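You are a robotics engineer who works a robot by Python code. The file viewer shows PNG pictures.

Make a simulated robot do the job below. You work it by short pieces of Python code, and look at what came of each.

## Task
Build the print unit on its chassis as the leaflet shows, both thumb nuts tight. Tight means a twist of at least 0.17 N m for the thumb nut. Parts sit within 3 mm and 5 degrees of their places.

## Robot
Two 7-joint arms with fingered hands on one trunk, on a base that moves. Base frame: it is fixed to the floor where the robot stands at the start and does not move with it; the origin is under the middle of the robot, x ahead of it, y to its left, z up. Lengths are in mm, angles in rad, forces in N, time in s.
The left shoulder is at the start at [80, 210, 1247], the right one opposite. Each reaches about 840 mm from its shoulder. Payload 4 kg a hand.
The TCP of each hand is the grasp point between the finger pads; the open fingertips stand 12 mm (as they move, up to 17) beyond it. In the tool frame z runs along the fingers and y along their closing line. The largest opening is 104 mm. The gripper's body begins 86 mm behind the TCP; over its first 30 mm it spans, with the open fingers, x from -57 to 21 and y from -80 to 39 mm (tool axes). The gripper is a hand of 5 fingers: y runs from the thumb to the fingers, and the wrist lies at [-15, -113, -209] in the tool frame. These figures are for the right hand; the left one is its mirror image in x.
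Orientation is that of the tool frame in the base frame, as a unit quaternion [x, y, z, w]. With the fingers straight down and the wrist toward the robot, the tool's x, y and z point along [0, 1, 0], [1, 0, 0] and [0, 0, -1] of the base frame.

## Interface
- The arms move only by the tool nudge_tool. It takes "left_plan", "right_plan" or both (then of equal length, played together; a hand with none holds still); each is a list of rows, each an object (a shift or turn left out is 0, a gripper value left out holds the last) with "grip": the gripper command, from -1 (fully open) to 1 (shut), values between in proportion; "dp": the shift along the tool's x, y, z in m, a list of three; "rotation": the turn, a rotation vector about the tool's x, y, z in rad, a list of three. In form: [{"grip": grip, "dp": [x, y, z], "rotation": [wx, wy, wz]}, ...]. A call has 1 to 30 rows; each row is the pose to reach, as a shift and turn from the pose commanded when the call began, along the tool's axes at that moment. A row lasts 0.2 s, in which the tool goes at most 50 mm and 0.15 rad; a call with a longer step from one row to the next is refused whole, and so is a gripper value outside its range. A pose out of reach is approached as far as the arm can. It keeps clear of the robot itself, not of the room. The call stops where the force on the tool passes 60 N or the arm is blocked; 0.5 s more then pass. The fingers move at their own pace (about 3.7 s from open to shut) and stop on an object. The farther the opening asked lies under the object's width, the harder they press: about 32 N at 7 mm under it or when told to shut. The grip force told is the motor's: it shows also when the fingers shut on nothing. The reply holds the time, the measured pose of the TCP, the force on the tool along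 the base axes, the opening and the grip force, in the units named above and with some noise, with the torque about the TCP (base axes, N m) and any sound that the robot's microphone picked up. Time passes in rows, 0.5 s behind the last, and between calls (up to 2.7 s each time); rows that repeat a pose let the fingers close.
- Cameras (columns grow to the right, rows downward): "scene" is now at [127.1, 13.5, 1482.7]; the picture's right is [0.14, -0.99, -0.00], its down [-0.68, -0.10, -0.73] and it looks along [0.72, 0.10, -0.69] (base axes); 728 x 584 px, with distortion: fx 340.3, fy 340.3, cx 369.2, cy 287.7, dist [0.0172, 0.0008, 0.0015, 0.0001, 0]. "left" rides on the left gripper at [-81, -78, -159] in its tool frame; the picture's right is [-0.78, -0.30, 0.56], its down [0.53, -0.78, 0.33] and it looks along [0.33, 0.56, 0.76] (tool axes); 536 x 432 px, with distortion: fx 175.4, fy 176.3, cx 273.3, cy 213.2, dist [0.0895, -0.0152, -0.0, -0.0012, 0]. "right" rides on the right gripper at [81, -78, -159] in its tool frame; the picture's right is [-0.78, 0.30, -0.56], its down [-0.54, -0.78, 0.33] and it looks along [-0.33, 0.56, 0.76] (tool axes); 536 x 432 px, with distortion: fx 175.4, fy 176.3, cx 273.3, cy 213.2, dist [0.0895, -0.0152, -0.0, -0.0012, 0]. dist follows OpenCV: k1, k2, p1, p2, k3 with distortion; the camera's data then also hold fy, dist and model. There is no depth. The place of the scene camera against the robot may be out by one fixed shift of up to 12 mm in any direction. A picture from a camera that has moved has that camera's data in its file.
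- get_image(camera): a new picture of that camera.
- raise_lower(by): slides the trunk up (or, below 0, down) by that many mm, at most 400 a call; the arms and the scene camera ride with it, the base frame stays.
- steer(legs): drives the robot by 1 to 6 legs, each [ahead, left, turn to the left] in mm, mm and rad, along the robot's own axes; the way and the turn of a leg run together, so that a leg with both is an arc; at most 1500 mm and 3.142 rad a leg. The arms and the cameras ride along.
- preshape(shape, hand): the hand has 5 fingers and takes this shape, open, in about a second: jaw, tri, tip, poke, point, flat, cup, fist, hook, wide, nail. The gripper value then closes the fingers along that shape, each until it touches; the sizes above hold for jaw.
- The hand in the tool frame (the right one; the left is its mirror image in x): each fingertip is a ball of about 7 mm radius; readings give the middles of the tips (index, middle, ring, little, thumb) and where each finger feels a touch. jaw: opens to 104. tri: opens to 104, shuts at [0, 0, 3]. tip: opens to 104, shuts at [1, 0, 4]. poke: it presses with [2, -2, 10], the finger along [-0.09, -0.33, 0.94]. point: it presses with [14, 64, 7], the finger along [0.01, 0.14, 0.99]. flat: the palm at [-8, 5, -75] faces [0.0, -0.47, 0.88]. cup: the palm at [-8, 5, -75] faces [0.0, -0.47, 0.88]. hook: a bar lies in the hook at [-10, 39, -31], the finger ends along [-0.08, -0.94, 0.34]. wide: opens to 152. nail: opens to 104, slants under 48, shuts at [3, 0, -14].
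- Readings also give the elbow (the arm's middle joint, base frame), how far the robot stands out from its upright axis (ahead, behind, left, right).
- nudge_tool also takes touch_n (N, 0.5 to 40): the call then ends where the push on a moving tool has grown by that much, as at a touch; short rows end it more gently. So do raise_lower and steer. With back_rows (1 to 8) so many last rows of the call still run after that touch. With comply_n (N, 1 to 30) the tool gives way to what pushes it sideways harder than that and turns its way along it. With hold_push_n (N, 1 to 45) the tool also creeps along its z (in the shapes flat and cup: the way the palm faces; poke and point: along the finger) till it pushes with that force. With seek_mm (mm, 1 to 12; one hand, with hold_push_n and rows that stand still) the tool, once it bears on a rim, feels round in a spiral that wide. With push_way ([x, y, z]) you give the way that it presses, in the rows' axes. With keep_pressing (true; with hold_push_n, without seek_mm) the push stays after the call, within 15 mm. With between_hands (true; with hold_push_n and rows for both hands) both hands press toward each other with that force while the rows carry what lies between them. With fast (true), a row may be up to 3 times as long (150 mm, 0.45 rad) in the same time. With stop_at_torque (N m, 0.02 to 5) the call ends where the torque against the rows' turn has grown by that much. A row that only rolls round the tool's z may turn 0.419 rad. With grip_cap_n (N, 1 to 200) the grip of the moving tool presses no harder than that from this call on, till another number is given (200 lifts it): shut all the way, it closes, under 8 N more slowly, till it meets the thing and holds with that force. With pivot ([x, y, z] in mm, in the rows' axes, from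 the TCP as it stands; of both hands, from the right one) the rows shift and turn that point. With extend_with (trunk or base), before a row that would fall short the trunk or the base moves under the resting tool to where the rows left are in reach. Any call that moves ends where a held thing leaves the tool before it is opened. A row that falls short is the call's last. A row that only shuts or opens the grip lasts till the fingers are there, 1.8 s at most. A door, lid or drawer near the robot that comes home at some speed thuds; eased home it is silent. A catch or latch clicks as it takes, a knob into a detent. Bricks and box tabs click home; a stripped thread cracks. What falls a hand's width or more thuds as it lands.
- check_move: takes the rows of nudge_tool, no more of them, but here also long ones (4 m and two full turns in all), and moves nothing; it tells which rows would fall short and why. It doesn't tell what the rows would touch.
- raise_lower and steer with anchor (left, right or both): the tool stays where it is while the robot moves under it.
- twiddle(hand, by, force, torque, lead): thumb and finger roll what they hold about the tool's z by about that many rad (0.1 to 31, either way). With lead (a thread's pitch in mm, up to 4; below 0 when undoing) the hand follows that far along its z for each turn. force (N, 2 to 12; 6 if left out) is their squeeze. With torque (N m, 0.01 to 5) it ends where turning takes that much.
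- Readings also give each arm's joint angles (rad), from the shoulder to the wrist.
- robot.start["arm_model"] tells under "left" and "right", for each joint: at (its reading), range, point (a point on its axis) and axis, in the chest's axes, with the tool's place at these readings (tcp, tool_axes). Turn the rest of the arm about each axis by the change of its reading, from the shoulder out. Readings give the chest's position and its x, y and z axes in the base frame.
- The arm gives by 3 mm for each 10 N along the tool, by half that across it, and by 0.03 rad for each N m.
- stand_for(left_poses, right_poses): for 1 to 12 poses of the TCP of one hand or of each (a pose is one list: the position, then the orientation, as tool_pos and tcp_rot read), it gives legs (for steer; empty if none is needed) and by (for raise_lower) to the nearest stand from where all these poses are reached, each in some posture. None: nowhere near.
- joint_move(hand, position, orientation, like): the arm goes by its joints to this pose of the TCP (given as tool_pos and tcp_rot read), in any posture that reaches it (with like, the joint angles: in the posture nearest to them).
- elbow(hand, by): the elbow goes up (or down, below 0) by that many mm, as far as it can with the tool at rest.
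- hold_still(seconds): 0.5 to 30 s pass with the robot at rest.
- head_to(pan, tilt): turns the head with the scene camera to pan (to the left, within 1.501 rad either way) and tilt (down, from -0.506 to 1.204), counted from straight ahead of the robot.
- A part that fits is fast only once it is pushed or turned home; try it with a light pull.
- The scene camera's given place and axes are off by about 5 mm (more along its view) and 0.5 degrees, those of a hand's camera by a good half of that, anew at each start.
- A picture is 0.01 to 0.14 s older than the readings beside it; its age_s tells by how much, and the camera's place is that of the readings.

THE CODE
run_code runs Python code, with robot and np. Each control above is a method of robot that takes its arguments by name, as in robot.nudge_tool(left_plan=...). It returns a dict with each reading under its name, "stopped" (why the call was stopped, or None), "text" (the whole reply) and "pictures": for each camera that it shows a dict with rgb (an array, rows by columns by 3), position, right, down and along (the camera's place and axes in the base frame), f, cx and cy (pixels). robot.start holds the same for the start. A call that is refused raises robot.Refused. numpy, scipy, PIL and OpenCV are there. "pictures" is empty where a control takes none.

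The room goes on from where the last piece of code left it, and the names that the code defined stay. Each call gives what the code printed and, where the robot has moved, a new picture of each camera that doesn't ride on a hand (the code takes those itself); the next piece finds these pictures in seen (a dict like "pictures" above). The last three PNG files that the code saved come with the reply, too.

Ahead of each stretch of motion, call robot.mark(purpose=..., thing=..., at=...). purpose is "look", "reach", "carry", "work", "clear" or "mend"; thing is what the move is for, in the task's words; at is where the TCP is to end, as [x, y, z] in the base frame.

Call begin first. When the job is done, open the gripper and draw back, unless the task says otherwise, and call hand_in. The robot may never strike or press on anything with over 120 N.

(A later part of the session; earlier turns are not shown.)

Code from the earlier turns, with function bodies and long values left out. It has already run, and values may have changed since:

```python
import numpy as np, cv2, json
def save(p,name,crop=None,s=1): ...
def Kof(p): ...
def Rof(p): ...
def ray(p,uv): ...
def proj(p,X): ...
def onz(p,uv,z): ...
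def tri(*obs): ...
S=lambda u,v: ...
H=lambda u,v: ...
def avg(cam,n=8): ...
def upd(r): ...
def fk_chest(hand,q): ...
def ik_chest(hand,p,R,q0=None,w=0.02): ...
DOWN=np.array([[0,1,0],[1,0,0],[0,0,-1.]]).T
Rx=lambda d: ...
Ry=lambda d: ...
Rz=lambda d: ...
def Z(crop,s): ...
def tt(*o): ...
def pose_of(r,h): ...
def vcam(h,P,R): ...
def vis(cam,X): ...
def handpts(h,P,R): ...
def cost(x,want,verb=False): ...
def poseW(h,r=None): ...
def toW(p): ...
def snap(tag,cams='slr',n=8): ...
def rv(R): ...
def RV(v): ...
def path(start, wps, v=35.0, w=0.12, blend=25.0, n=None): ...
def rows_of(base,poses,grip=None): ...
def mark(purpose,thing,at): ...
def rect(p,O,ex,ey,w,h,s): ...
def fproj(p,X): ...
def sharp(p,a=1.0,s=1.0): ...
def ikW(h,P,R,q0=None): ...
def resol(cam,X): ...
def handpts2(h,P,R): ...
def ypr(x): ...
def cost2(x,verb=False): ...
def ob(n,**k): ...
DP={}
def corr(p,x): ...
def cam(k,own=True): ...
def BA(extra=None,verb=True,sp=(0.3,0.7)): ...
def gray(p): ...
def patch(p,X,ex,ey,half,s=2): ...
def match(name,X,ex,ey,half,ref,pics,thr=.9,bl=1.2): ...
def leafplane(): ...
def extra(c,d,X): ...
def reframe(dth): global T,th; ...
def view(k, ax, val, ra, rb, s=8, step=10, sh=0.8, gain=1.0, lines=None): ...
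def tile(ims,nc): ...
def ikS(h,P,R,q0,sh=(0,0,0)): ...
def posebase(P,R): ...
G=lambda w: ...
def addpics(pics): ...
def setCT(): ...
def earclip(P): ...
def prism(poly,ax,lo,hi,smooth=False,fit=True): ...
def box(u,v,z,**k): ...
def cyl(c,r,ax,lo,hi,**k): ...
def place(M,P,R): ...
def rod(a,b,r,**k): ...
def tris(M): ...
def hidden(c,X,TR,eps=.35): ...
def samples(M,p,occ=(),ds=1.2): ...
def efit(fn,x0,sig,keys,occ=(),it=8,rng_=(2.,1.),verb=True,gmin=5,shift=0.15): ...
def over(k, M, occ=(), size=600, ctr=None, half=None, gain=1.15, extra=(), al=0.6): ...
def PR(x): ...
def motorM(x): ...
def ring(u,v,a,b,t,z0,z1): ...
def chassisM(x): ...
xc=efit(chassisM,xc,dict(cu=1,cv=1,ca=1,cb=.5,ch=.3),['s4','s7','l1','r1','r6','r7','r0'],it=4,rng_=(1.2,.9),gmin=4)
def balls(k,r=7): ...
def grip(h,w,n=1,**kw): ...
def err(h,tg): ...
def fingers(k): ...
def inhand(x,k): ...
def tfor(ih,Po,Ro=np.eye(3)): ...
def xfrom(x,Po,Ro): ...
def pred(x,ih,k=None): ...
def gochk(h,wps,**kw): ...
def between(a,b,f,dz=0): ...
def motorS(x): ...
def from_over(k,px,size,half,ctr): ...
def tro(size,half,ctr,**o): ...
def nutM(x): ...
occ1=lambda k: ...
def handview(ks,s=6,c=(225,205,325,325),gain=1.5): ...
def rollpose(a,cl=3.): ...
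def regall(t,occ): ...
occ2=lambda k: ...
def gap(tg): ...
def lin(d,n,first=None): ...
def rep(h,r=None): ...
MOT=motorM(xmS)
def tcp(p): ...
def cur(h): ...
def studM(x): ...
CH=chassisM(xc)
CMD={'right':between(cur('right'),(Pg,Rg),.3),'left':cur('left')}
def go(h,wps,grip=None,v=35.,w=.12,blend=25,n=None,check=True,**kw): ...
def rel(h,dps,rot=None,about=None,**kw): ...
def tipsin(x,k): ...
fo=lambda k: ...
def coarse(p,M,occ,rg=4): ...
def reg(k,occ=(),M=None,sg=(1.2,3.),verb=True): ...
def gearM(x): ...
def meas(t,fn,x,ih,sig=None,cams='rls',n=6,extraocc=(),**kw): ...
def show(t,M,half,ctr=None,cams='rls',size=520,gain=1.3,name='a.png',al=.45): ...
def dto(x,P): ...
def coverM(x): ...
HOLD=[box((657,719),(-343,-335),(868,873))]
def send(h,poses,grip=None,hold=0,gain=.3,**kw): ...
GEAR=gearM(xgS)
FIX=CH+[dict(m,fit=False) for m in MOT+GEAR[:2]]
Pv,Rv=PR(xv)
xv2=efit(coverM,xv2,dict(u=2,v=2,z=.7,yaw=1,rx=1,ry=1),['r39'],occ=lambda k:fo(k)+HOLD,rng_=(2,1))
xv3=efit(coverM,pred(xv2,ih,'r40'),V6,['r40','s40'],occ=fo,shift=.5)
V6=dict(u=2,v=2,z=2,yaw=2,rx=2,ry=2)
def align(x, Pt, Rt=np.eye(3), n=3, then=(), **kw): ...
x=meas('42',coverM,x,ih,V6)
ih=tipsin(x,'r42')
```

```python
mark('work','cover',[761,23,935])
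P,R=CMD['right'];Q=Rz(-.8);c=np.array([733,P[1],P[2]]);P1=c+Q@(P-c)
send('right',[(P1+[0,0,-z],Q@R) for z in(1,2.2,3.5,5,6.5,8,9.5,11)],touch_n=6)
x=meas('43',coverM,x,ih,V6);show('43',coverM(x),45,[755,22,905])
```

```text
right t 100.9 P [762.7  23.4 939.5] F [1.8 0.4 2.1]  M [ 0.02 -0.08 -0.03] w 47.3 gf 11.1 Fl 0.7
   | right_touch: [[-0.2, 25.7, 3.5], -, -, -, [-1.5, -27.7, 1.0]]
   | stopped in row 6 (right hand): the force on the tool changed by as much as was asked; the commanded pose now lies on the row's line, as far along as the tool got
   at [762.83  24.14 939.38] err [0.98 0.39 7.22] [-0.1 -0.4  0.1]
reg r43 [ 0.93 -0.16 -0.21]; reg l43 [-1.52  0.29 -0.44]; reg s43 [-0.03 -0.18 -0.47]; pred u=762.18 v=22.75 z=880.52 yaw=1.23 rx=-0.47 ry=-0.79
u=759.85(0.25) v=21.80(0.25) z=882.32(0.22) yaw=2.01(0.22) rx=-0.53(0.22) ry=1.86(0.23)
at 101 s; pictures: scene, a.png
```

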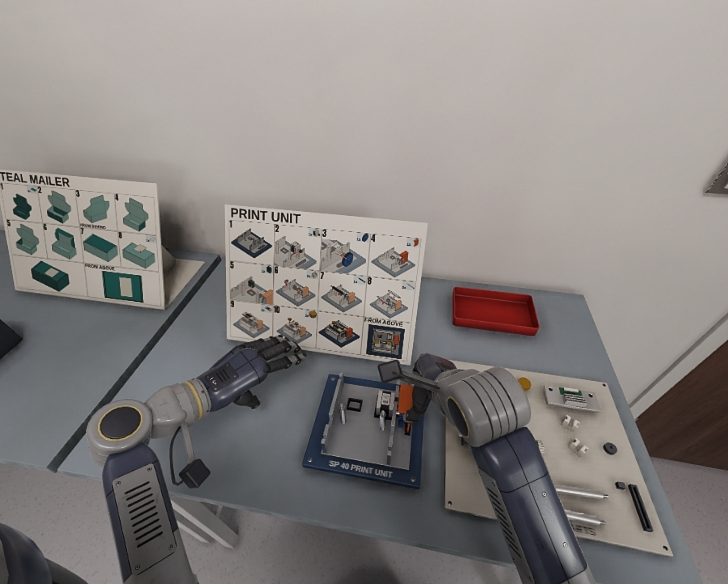

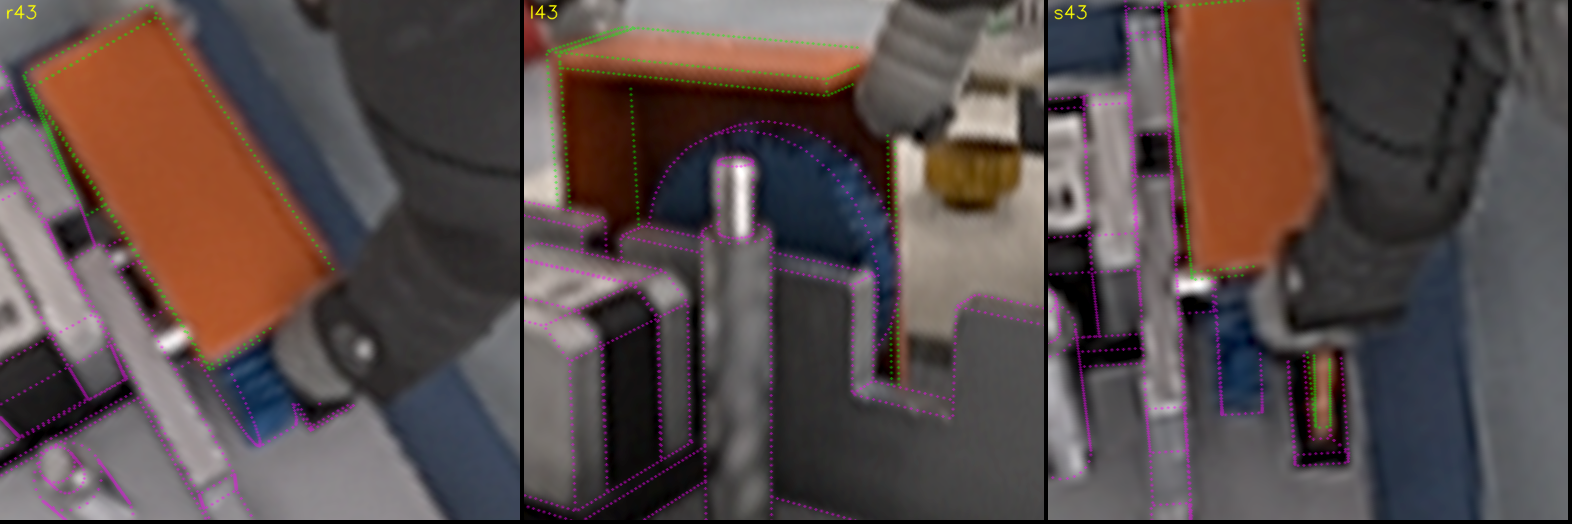

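```python
print(xc['cu'],xc['cv'],xc['ca'],xc['cb'],xc['ch'])
save(tile([view(k,'z',943,(10,55),(725,795),9,step=5) for k in('r43','s43')]+[view(k,'z',882,(5,50),(725,795),9,step=5,gain=1.6) for k in('s43','s37','r37','r12','l1','r6')],4),'a.png')
```

```text
759.4732922240546 21.371199537388804 27.41830882503151 1.8732125584872883 4.713812971958732
at 101 s; pictures: a.png
```

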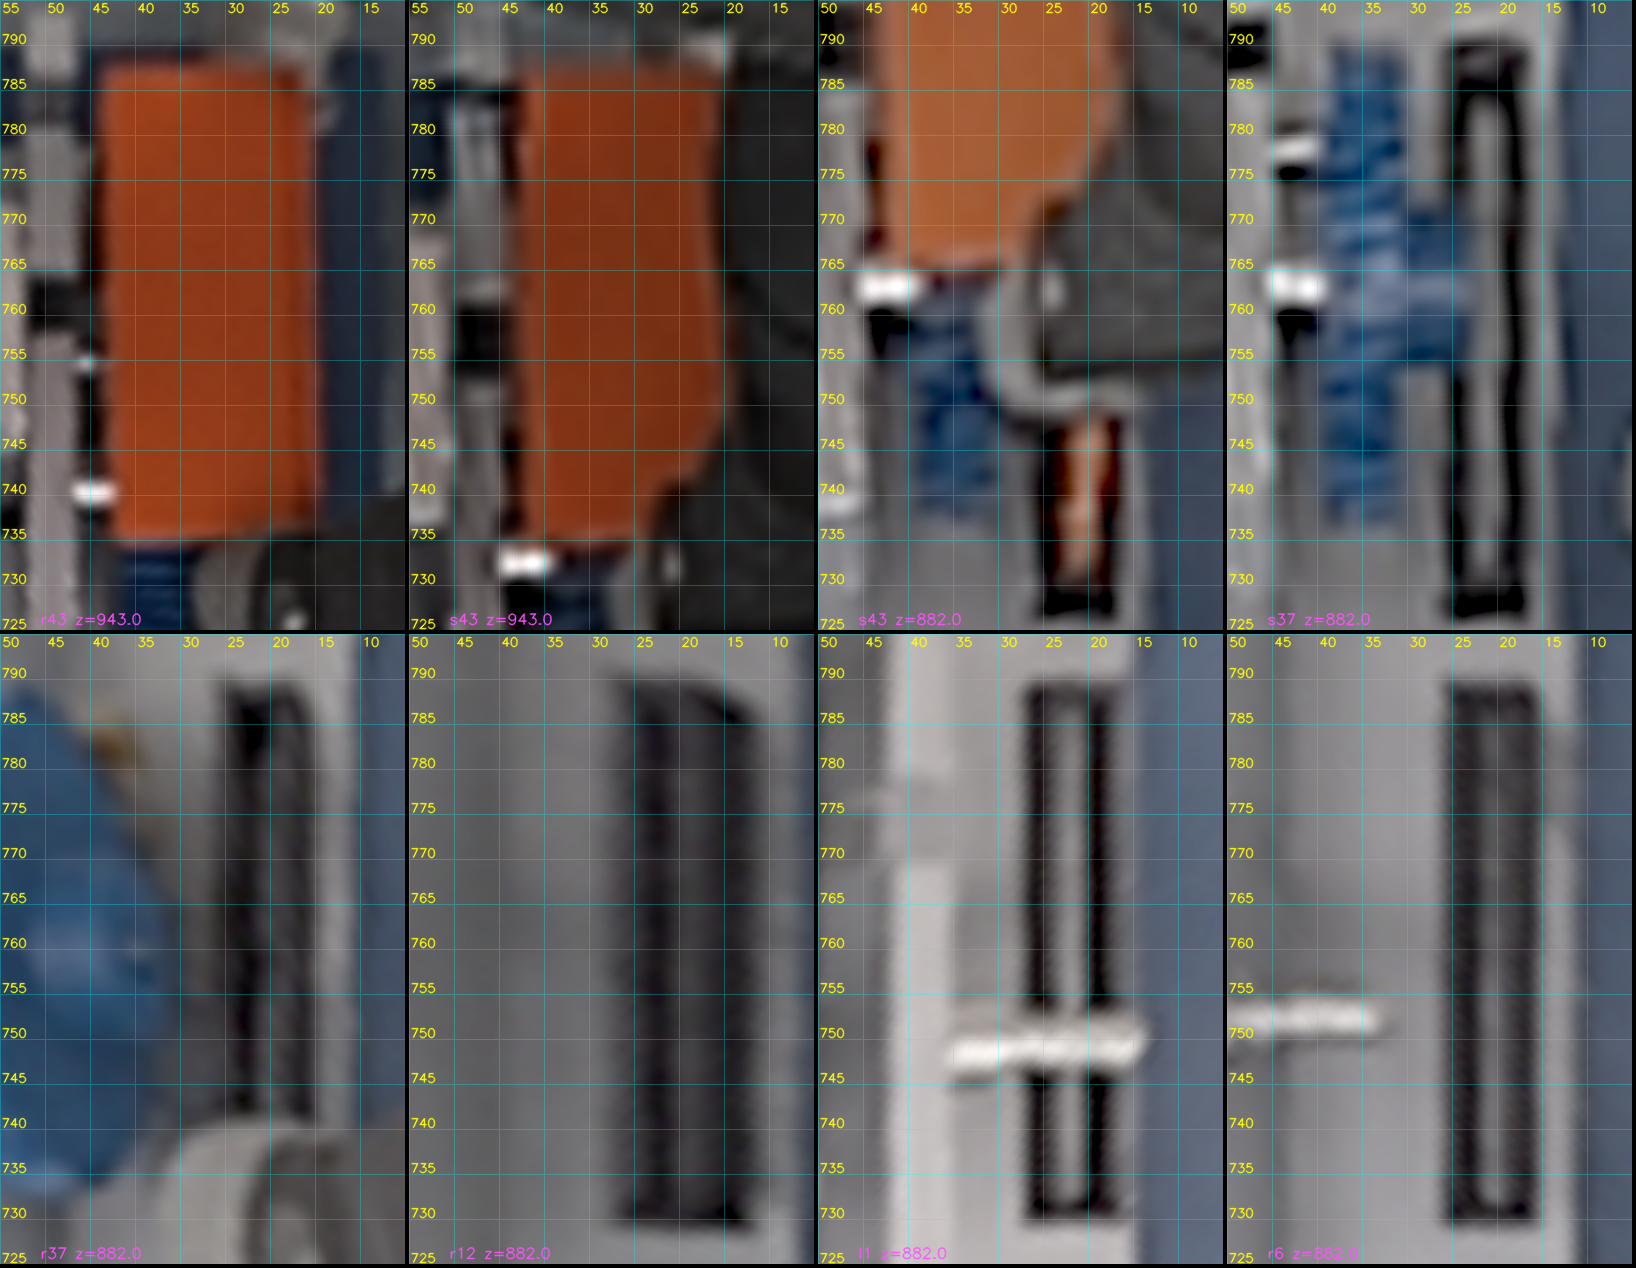

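```python
P,R=CMD['right'];rel('right',[[0,0,1.5],[0.2,-.1,2.3]],rot=[0,-.7,-.8],about=[733,P[1],P[2]])
x=meas('44',coverM,x,inhand(x,'r43'),V6)
save(tile([view(k,'z',944,(10,55),(725,795),8,step=5) for k in('r44','s44')]+[view('s44','z',883,(5,50),(725,795),8,step=5,gain=1.6),view('l44','v',20,(720,765),(880,950),8,step=5,gain=1.4)],4),'a.png')
```

```text
right t 101.6 P [762.9  22.7 943.4] F [ 0.6 -0.7  0.1]  M [ 0.03  0.   -0.02] w 47.2 gf 11.1 Fl 0.7
   | right_touch: [[-0.1, 25.7, 4.1], -, -, -, [-1.8, -27.2, 1.1]]
   at [762.48  23.06 943.86] err [-0.54 -0.56  1.82] [ 0.1  0.4 -0.1]
reg r44 [ 0.38  0.66 -2.37]; reg l44 [-1.5   0.31 -0.49]; reg s44 [ 0.06 -0.17 -0.5 ]; pred u=758.74 v=21.27 z=885.18 yaw=1.13 rx=-0.44 ry=1.49
u=757.82(0.21) v=21.00(0.25) z=884.86(0.21) yaw=0.62(0.21) rx=-0.51(0.21) ry=2.31(0.20)
at 102 s; pictures: scene, a.png
```

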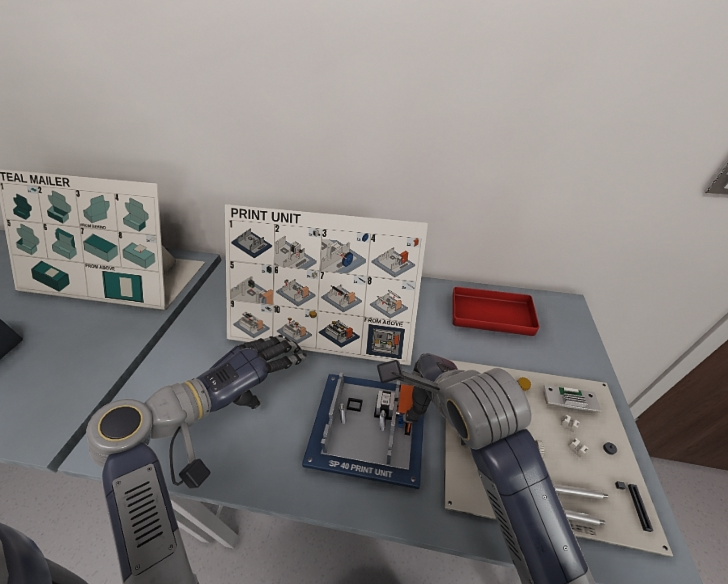

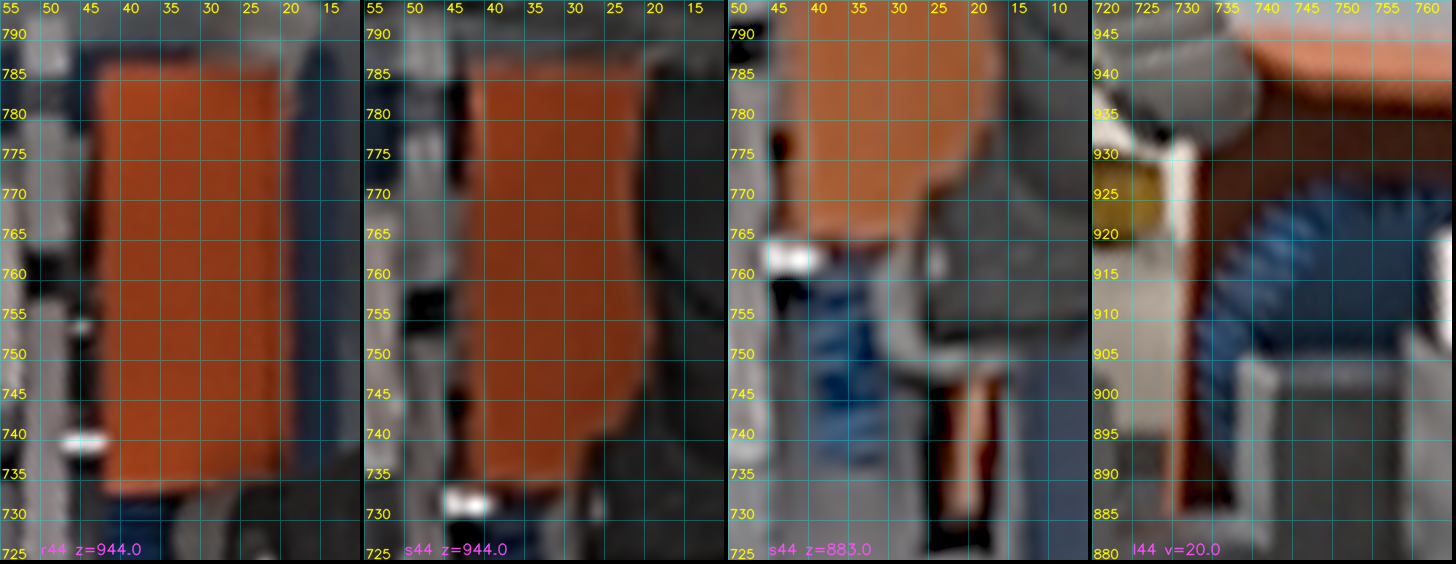

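```python
oc=lambda k:fo(k)+FIX
x=efit(coverM,dict(x,u=755,ry=4.1),V6,['r44','l44','s44'],occ=oc,rng_=(1.2,.8));ih=tipsin(x,'r44')
align(x,[759.5,21.35,884.2])
x=meas('45',coverM,x,ih,V6,rng_=(1.5,.8));ih=tipsin(x,'r45')
save(tile([view(k,'z',945,(10,55),(725,795),8,step=5) for k in('r45','s45')]+[view('s45','z',884,(5,50),(725,795),8,step=5,gain=1.6),view('l45','v',20,(720,765),(880,950),8,step=5,gain=1.4)],4),'a.png')
```

```text
u=756.65(0.21) v=20.70(0.24) z=885.13(0.21) yaw=0.46(0.20) rx=-0.81(0.21) ry=3.14(0.20)
tips in part [32.4  3.3 53.5] [-29.6   5.2  54.6] mid [ 1.4  4.3 54.1]
right t 102.7 P [762.5  22.6 943.3] F [ 0.  -0.3 -0.7]  M [0.   0.01 0.  ] w 47.2 gf 11.4 Fl 0.8
   | right_touch: [[0.0, 24.9, 4.3], -, -, -, [-1.2, -27.9, 1.5]]
   at [762.64  23.09 943.09] err [ 0.04 -0.19  1.15] [-0.   0.3  0.1]
reg r45 [ 0.63 -0.64 -1.07]; reg l45 [-1.52  0.23 -0.44]; reg s45 [ 0.05 -0.23 -0.48]; pred u=760.51 v=20.38 z=884.60 yaw=0.15 rx=0.10 ry=0.08
u=760.39(0.23) v=20.62(0.25) z=884.73(0.22) yaw=-0.19(0.23) rx=-0.01(0.21) ry=0.13(0.21)
tips in part [32.4  3.2 53.4] [-29.6   4.7  54.5] mid [ 1.4  3.9 54. ]
at 103 s; pictures: scene, a.png
```

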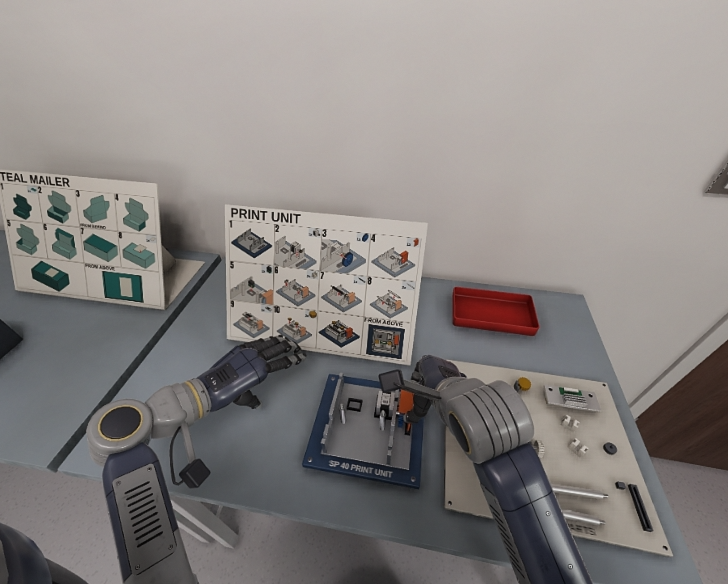

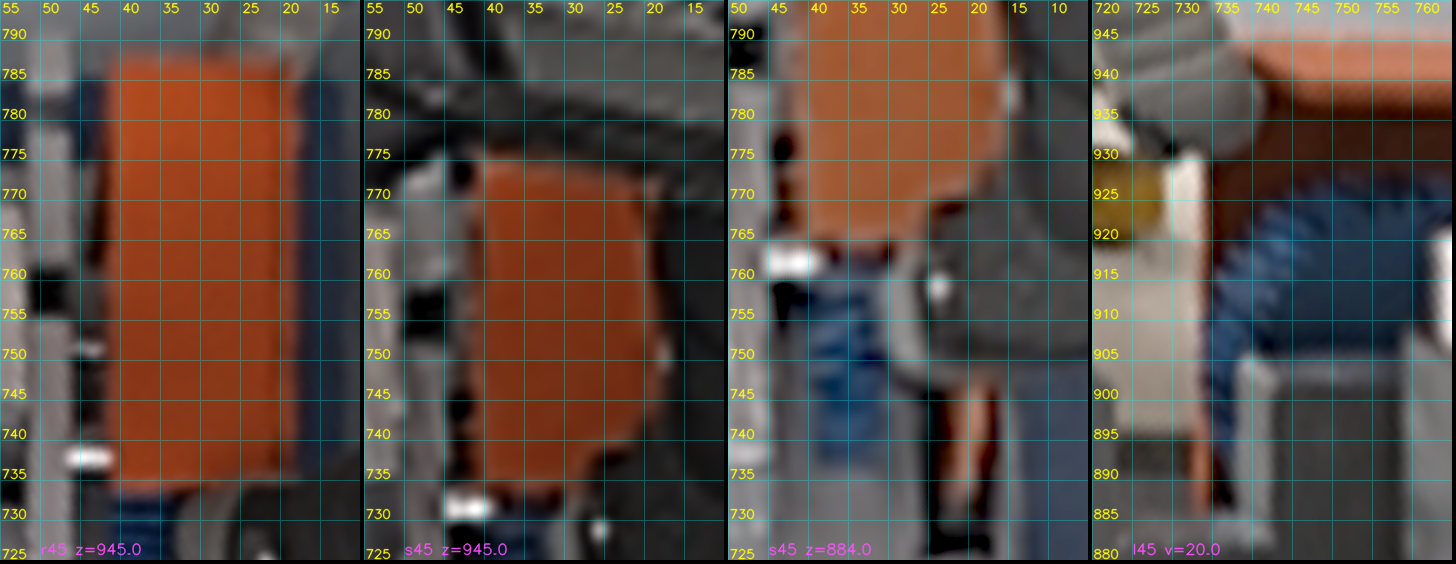

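```python
P,R=CMD['right'];Q=Ry(-.8)
send('right',[(P+[0.1,.4,-z],Q@R) for z in(.5,1.5,2.5,3.5,4.5,6,7.5,9,10.5)],touch_n=4)
x=meas('46',coverM,x,ih,V6,rng_=(1.5,.8));show('46',coverM(x),45,[755,22,905],size=450)
```

```text
right t 104.4 P [762.2  24.7 939.9] F [ 0.5  1.2 -0.3]  M [ 0.02 -0.02  0.02] w 47.1 gf 10.9 Fl 1.2
   | right_touch: [[-0.2, 24.8, 4.5], -, -, -, [-0.9, -29.0, 0.1]]
   | stopped in row 6 (right hand): the force on the tool changed by as much as was asked; the commanded pose now lies on the row's line, as far along as the tool got
   at [762.16  24.17 940.36] err [-0.55  0.55  8.58] [-0.   0.5 -0. ]
reg r46 [ 0.81  1.08 -1.52]; reg l46 [-1.45  0.37 -0.42]; reg s46 [ 0.04 -0.21 -0.37]; pred u=760.50 v=22.38 z=882.21 yaw=-0.22 rx=-0.09 ry=-0.40
u=760.45(0.24) v=21.85(0.26) z=882.35(0.22) yaw=0.63(0.24) rx=-0.30(0.22) ry=-0.52(0.21)
at 104 s; pictures: scene, a.png
```

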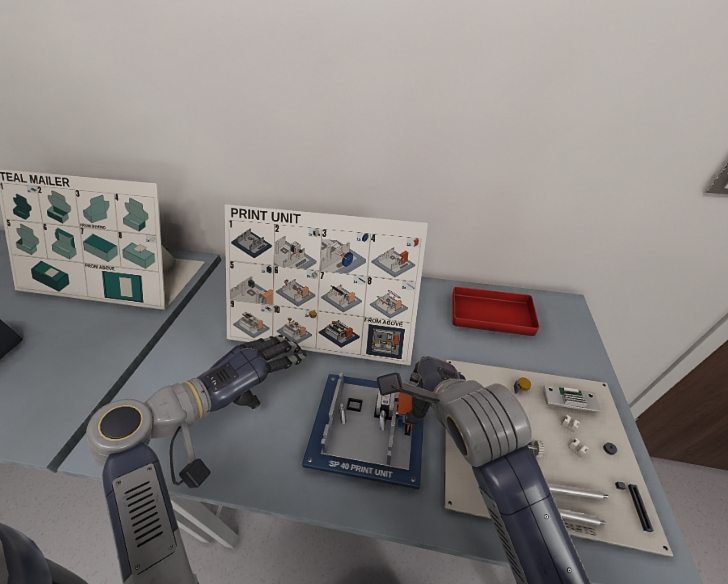

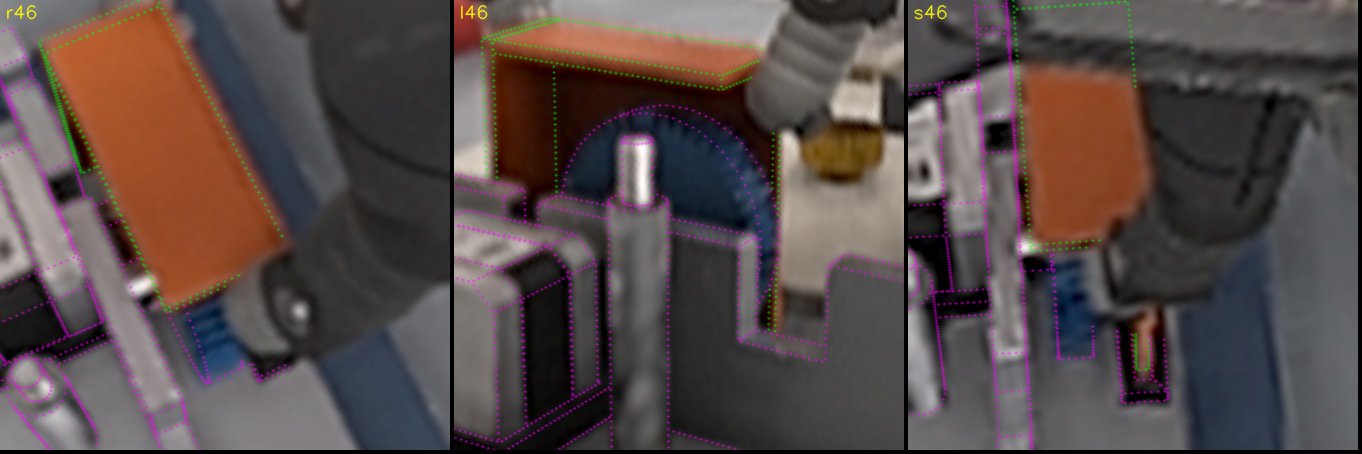

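```python
snap('47','sl',24);DP['s47']=DP['s46'];DP['l47']=DP['l46']
def prof(k,A,Bq,n,wd,m=5):
    p=cam(k);X=np.linspace(A,Bq,n);o=0
    for f in np.linspace(-1,1,m):
        q=fproj(p,X+f*np.array(wd)).astype(np.float32)[None];o=o+cv2.remap(p['rgb'].astype(np.float32),q[...,0],q[...,1],cv2.INTER_CUBIC)[0]/m
    return X,o
for k in('s42','s43','s45','s47'):
    X,o=prof(k,[737,14,882],[737,29,882],61,[2.5,0,0]);w=np.maximum(0,o[:,0]-o[:,2]-5);X2,o2=prof(k,[728,12,882],[728,31,882],77,[.7,0,0]);w2=np.maximum(0,o2[:,1].max()*.8-o2[:,1])
    X3,o3=prof(k,[724,21.3,882],[738,21.3,882],15,[0,.5,0]);print(k,'edge v',(w@X[:,1]/w.sum()).round(2),'slot v',(w2@X2[:,1]/w2.sum()).round(2),o3[:,0].round())
X3,o3=prof('s37',[724,21.3,882],[738,21.3,882],15,[0,.5,0]);print('empty',o3[:,0].round())
save(tile([view(k,'z',943,(10,55),(725,795),8,step=5) for k in('r46',)]+[view('s47','z',882,(10,33),(722,757),16,step=5,gain=1.6),view('r46','z',882,(10,33),(722,757),16,step=5,gain=1.8),view('l47','v',20,(720,765),(880,950),8,step=5,gain=1.4)],4),'a.png')
```

```text
s42 edge v 21.19 slot v 20.54 [79. 71. 46. 19.  5. 10. 19. 33. 46. 56. 58. 63. 69. 76. 79.]
s43 edge v 20.68 slot v 20.55 [ 78.  70.  46.  20.   6.  11.  19.  34.  54.  72.  81.  87.  89.  97. 106.]
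s45 edge v 20.14 slot v 20.4 [78. 73. 49. 21.  6.  9. 16. 26. 32. 43. 56. 67. 73. 75. 72.]
s47 edge v 20.91 slot v 20.53 [78. 70. 46. 20.  6. 12. 20. 30. 43. 60. 72. 80. 81. 87. 93.]
empty [88. 84. 52. 17.  3.  6. 16. 29. 38. 49. 55. 55. 51. 51. 52.]
at 104 s; pictures: a.png
```

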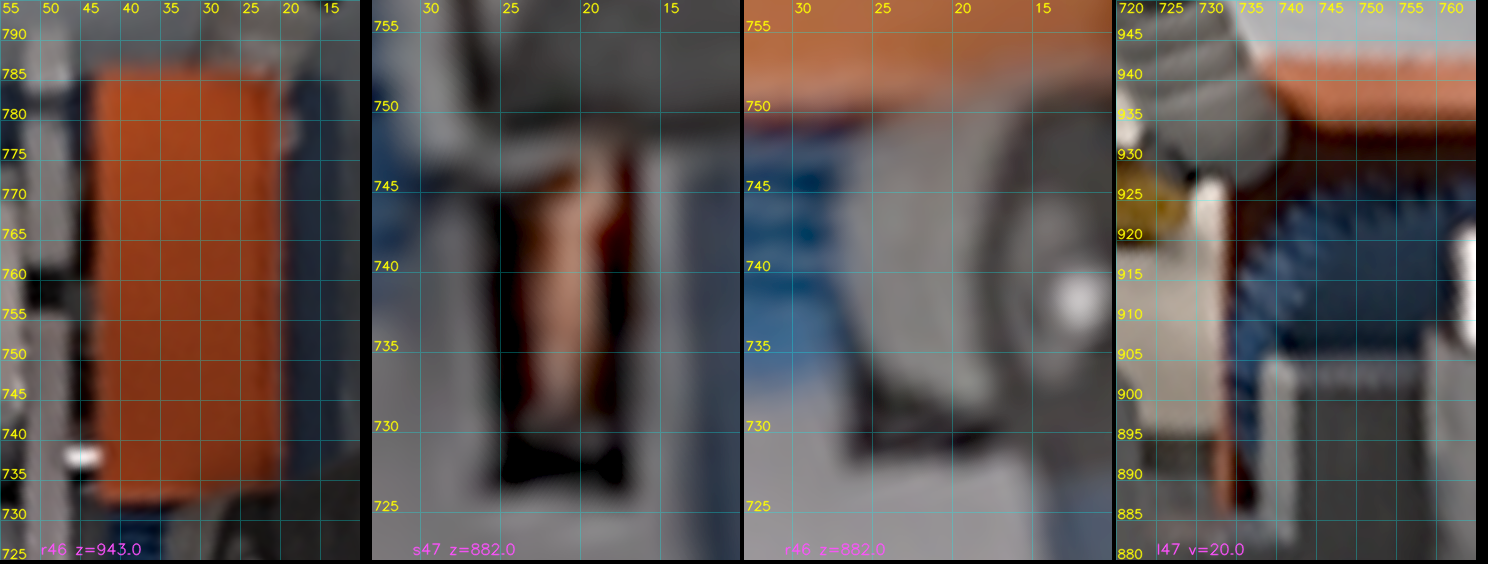

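```python
P,R=CMD['right'];c=np.array([733,P[1],P[2]])
ps=[(c+Rz(-a)@(P-c)+[0,-.2*a,0],Rz(-a)@R) for a in(.2,.4,.6,.8,1,1.15,1.3,1.3)]
send('right',ps,hold_push_n=2,way=[0,0,-1])
x=meas('48',coverM,x,inhand(x,'r46'),V6,rng_=(1.5,.8));show('48',coverM(x),45,[755,22,905],size=450)
```

```text
right t 106.2 P [762.4  23.9 935.9] F [-0.8  0.2  0.9]  M [-0.   -0.01 -0.01] w 47.1 gf 11.2 Fl 0.4
   | right_touch: [[0.5, 24.7, 2.6], -, -, -, [-1.3, -29.0, -0.2]]
   at [762.69  23.88 935.89] err [ 0.54  0.63 -4.48] [ 0.1 -0.3 -0.2]
reg r48 [ 0.07 -0.26 -1.75]; reg l48 [-1.48  0.34 -0.37]; reg s48 [-0.   -0.24 -0.38]; pred u=760.92 v=20.89 z=877.18 yaw=-0.80 rx=-0.24 ry=-0.84
u=760.86(0.25) v=21.15(0.27) z=877.69(0.22) yaw=-0.13(0.22) rx=0.10(0.23) ry=-0.76(0.22)
at 106 s; pictures: scene, a.png
```

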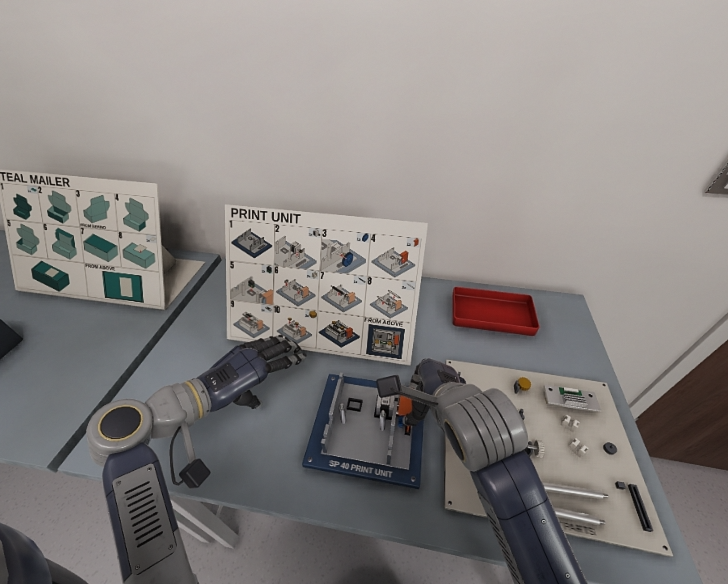

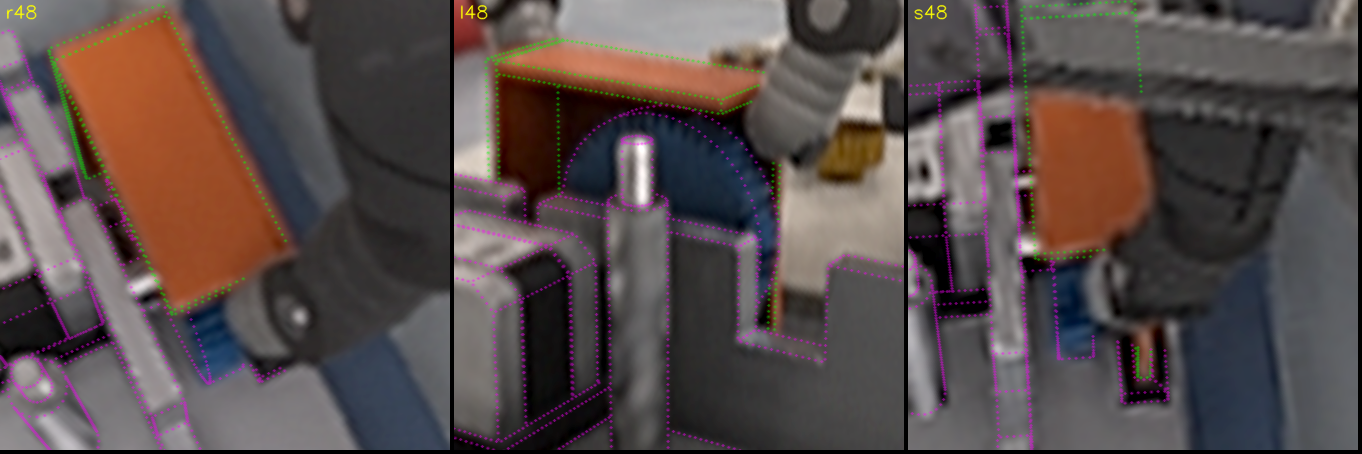

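```python
rel('right',lin([0,0,-5],5),hold=1,touch_n=9)
x=meas('49',coverM,x,inhand(x,'r48'),V6,rng_=(1.5,.8))
```

```text
right t 107.9 P [762.1  24.5 934.3] F [-0.2  2.4  7.4]  M [ 0.01 -0.11  0.  ] w 46.9 gf 11.4 Fl 1.2
   | right_touch: [[-1.1, 24.0, 3.6], -, -, -, [-0.7, -29.4, -1.0]]
   | heard: snap
   at [762.13  24.46 933.2 ] err [-0.56  0.58  2.31] [ 0.  -0.3  0. ]
reg r49 [ 0.56  0.07 -0.3 ]; reg l49 [-1.46  0.37 -0.51]; reg s49 [-0.   -0.22 -0.45]; pred u=760.85 v=22.09 z=875.39 yaw=-0.14 rx=0.18 ry=-1.16
u=759.98(0.26) v=21.81(0.31) z=876.52(0.22) yaw=-0.31(0.22) rx=-0.66(0.27) ry=-0.88(0.22)
at 108 s; pictures: scene
```

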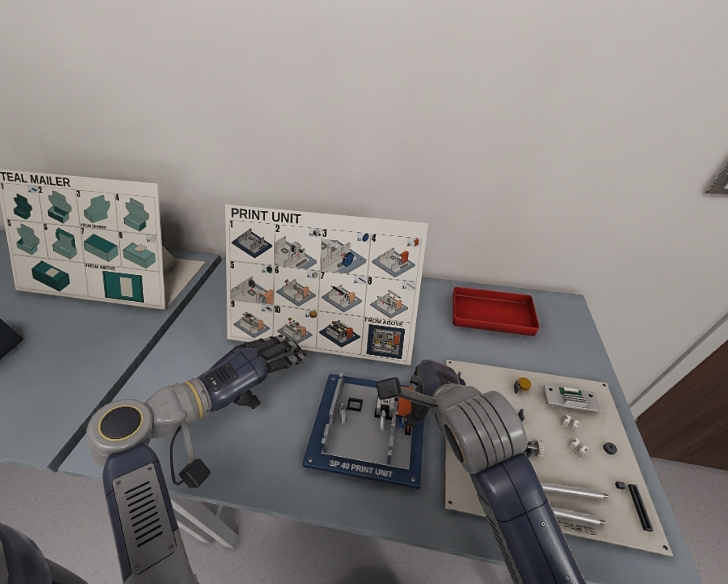

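```python
mark('clear','cover',[762,20,965])
rel('right',lin([0,0,2.5],2),grip=G(63),hold=2)
rel('right',[[0,0,3],[0,-1,9],[0,-3,18],[0,-5,27]]);snap('50','rls',6)
xvS=dict(x,u=759.55,v=21.35,z=876.3,yaw=0,rx=0,ry=0);regall('50',lambda k:fingers(k)+coverM(xvS));efit(coverM,xvS,V6,['r50','l50','s50'],occ=oc,rng_=(1.5,.8))
COV=coverM(xvS);FIX=CH+[dict(m,fit=False) for m in MOT+GEAR[:2]+COV]
def sensM(x):
    a,b,g,s,H,w=x['a'],x['b'],x['g'],x['s'],x['H'],x['w']
    return place([box((-a,a),(-b,b),(0,g)),prism([(-a,g),(a,g),(a,H),(w,H),(w,s),(-w,s),(-w,H),(-a,H)],1,-b,b)],*PR(x))
xe=efit(sensM,dict(u=694.5,v=-113,z=868.4,yaw=6,a=7,b=10,g=8,s=13,H=24,w=3),dict(u=3,v=3,yaw=5,a=1,b=1,g=2,s=2,H=3,w=1),['s4','s7','r0','r1','r6','r7','r12','l4','l8'],rng_=(3,1),it=12)
def bushM(x):
    a,b,H,w,s,gi,gw=[x[k] for k in('a','b','H','w','s','gi','gw')]
    half=[(w,-b),(a,-b),(a,-gw),(gi,-gw),(gi,gw),(a,gw),(a,b),(w,b)]
    return place([prism(half,2,0,H),prism([(-p,q) for p,q in half],2,0,H),box((-w,w),(-b,b),(0,s))],*PR(x))
save(tile([over(k,sensM(xe),size=400,half=22,gain=1.8) for k in('s7','r7','r12','l4')],4),'a.png')
save(tile([over(k,[],size=520,half=42,gain=1.2,ctr=[778,-266,878]) for k in('s7','r7','r8','r26','r29','r9')],3),'b.png')
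```

```text
right t 109.1 P [761.3  23.1 931.4] F [ 0.1 -0.2 -0.1] mean [ 0.1 -0.1  0.1] M [0.02 0.03 0.  ] w 63.2 gf 0.0 Fl 1.0
   at [761.14  23.29 932.01] err [-1.56 -0.58 -1.38] [-0.1  0.1  0. ]
right t 110.3 P [760.8  18.2 959.1] F [-0.2 -0.2 -0.1]  M [-0.01 -0.01  0.02] w 63.6 gf 0.1 Fl 0.4
   at [760.88  18.42 958.78] err [-1.35 -0.29 -1.2 ] [-0.1  0.1  0.1]
reg r50 [ 0.73 -0.1  -0.96]; reg l50 [-1.52  0.31 -0.44]; reg s50 [ 0.02 -0.2  -0.45]; u=759.54(0.23) v=20.84(0.26) z=876.71(0.22) yaw=-0.81(0.23) rx=-1.19(0.21) ry=-0.28(0.20)
u=694.36(0.06) v=-114.32(0.08) yaw=5.65(0.20) a=6.72(0.03) b=9.70(0.06) g=0.13(0.13) s=14.01(0.27) H=22.92(0.14) w=2.03(0.03)
at 110 s; pictures: scene, a.png, b.png
```

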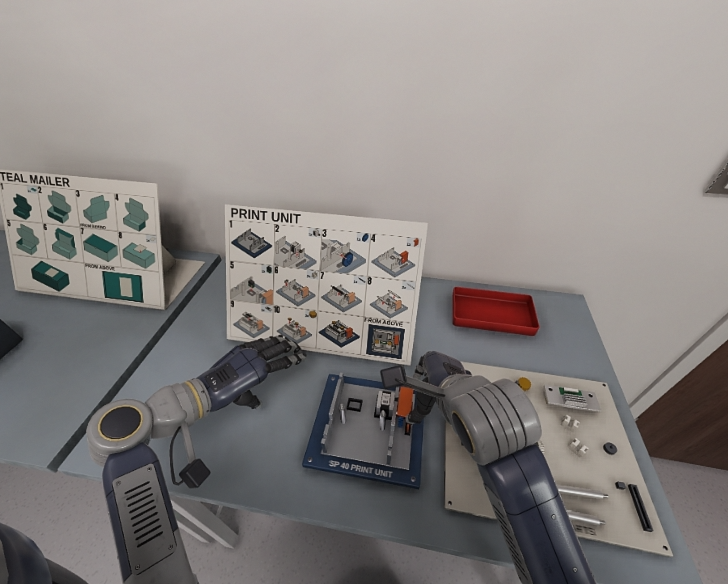

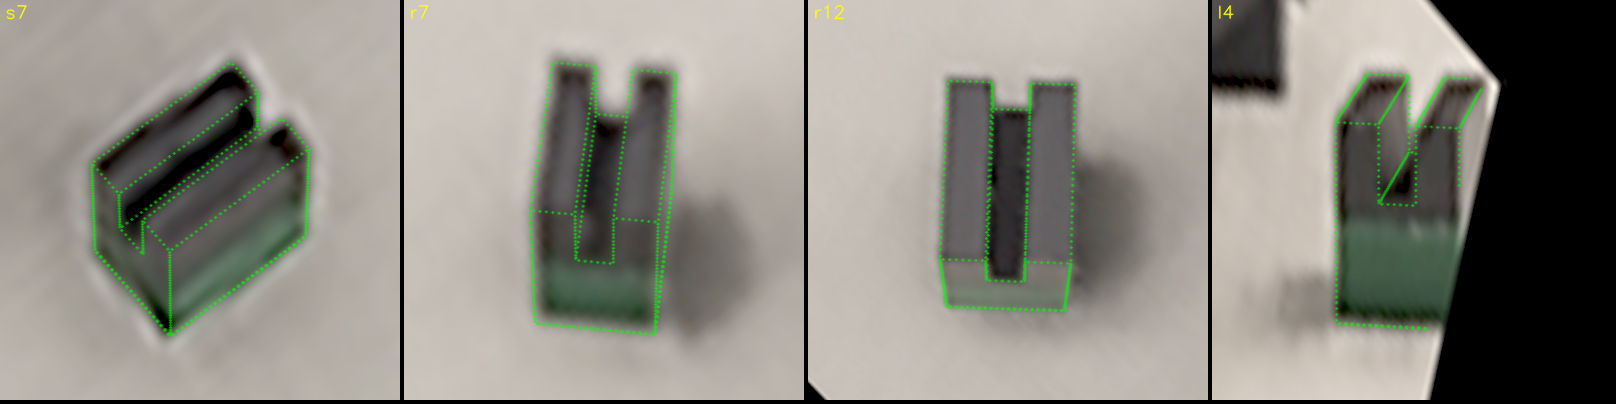

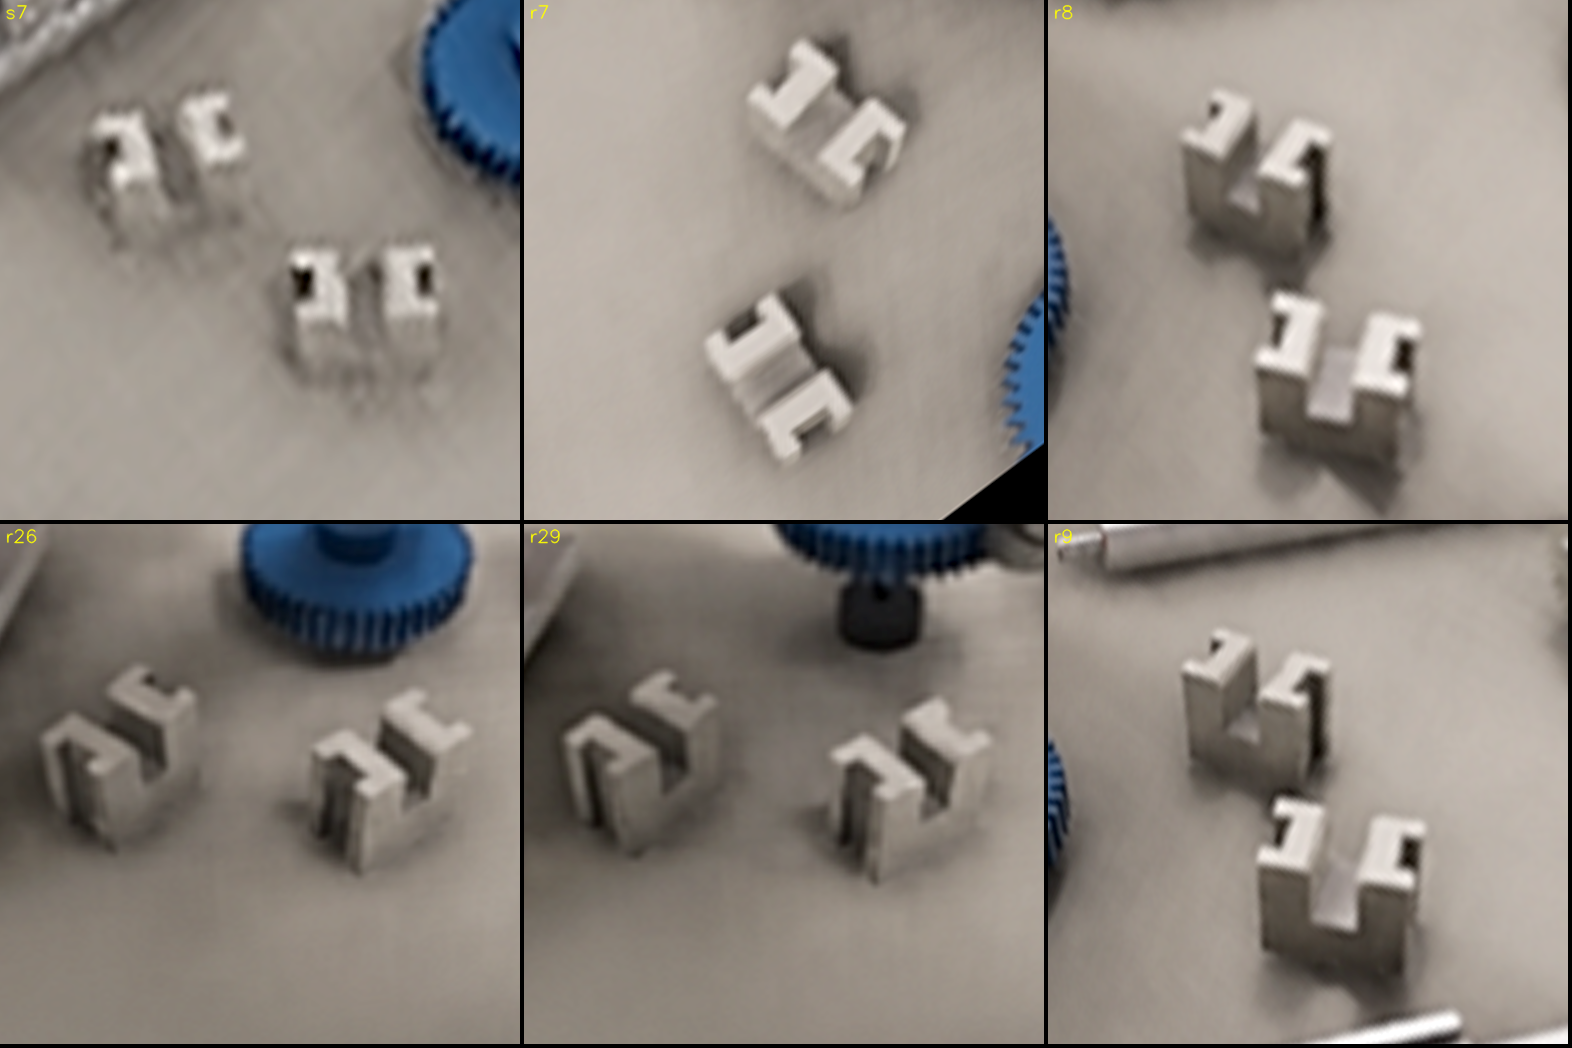

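```python
xe.update(g=12,a=6.9,b=9.9,rx=0,ry=0)
Pe,Re=PR(xe);Rg=Re@Rx(10)@DOWN;Cg=np.array([-.4,0,16.8]);Pg=Pe+Re@Cg-Rg@[0,-.5,3.3]
mark('reach','sensor',Pg);tg=(Pg+[0,0,18],Rg)
go('right',[between(CMD['right'],tg,.4,20),(Pg+[0,0,40],Rg),tg],grip=G(23),v=30,blend=20);snap('51','sr',6)
xe2=efit(sensM,xe,dict(u=2,v=2,z=.8),['r51'],occ=fo,rng_=(2.5,1));ih=tipsin(xe2,'r51');print(Cg)
save(tile([over(k,sensM(x),extra=balls(k),size=400,half=36,gain=1.4,ctr=Pg+[0,0,5]) for k,x in(('r51',xe2),('s51',xe))],2),'a.png')
```

```text
right t 112.2 P [ 694.6 -114.8  906.6] F [ 0.2 -0.7 -0.2]  M [-0.02 -0.    0.  ] w 23.4 gf 0.0 Fl 0.2
   at [ 695.14 -115.95  906.3 ] err [ 0.62 -1.06 -0.15] [ 0.  -0.   0.2]
u=694.26(0.38) v=-116.06(0.27) z=868.06(0.73)
tips in part [21.  -0.4 33.8] [-19.3  -0.2  34.7] mid [ 0.9 -0.3 34.2]
[-0.4  0.  16.8]
at 112 s; pictures: scene, a.png
```

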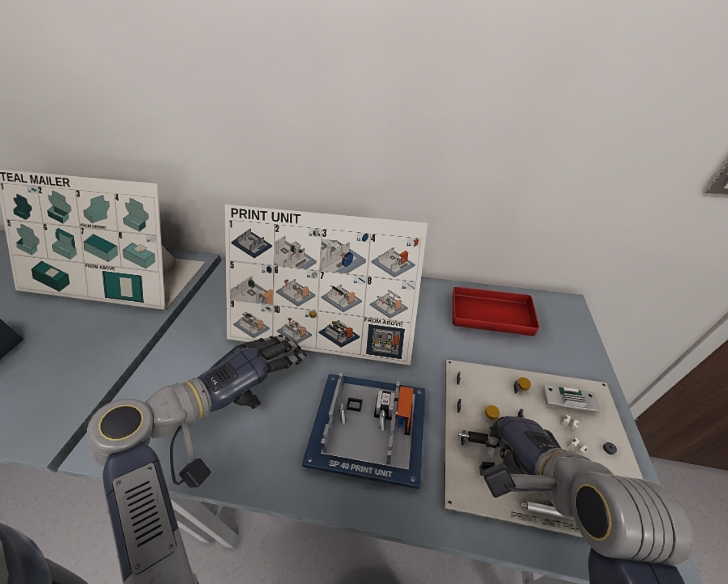

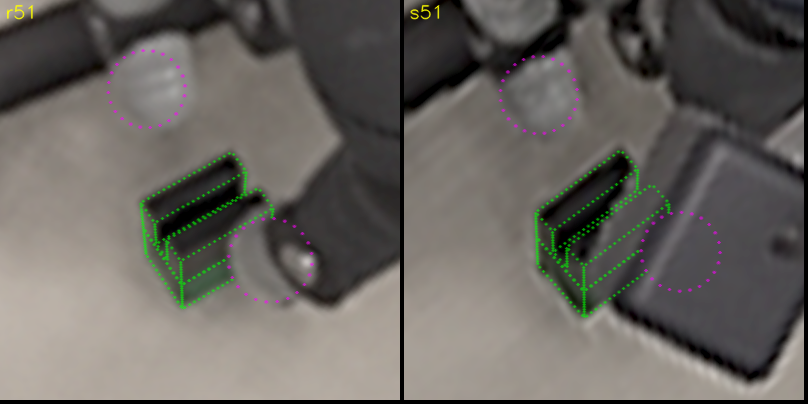

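```python
r=rel('right',lin(Re@[-1.4,.3,-17.4],4),touch_n=4);assert not r['stopped']
grip('right',0,2,grip_cap_n=12);snap('52','r',6)
xe2=efit(sensM,xe,dict(u=2,v=2,z=.8,yaw=2,rx=2,ry=2),['r52'],occ=fo,rng_=(2.5,1));ih=tipsin(xe2,'r52')
save(over('r52',sensM(xe2),occ=fo,size=400,half=30,gain=1.5),'a.png')
tg=tfor(ih,[767.5,124.9,888])
for p in (tfor(ih,[705,-95,945]),tfor(ih,[767.5,110,948]),tg):print(gap(p))
go('right',[tfor(ih,[695,-114,900],Re),tfor(ih,[720,-70,948],Rz(4)),tfor(ih,[770,60,948]),tfor(ih,[768,123,930]),tg],v=28,blend=18,check='only')
```

```text
right t 113.4 P [ 693.3 -116.8  886.4] F [-0.4  0.4 -0.1]  M [-0.01  0.01  0.03] w 23.8 gf 0.0 Fl 0.5
   at [ 693.48 -116.47  887.04] err [ 0.2  -1.43 -1.96] [ 0.  -0.1  0.1]
right t 115.1 P [ 693.3 -116.8  886.4] F [-0.6 -0.6  0.6] mean [ 0.1 -0.1 -0.1] M [-0.03 -0.    0.  ] w 10.2 gf 11.9 Fl 0.6
   | right_touch: [[1.6, 6.3, 3.9], -, -, -, [0.0, -9.0, 3.2]]
   tips [2.6, 10.6, 3.5] [0.0, -13.5, 1.7]
u=692.42(0.49) v=-114.39(0.31) z=867.96(0.72) yaw=8.61(0.82) rx=0.03(0.77) ry=1.02(0.95)
tips in part [11.4  0.7 17. ] [-12.9  -0.9  17.9] mid [-0.8 -0.1 17.5]
[287, 366, 347, 317, 333, 359]
[111, 190, 143, 119, 123, 153]
[62, 148, 112, 85, 102, 127]
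15 every row is in reach
at 115 s; pictures: scene, a.png
```

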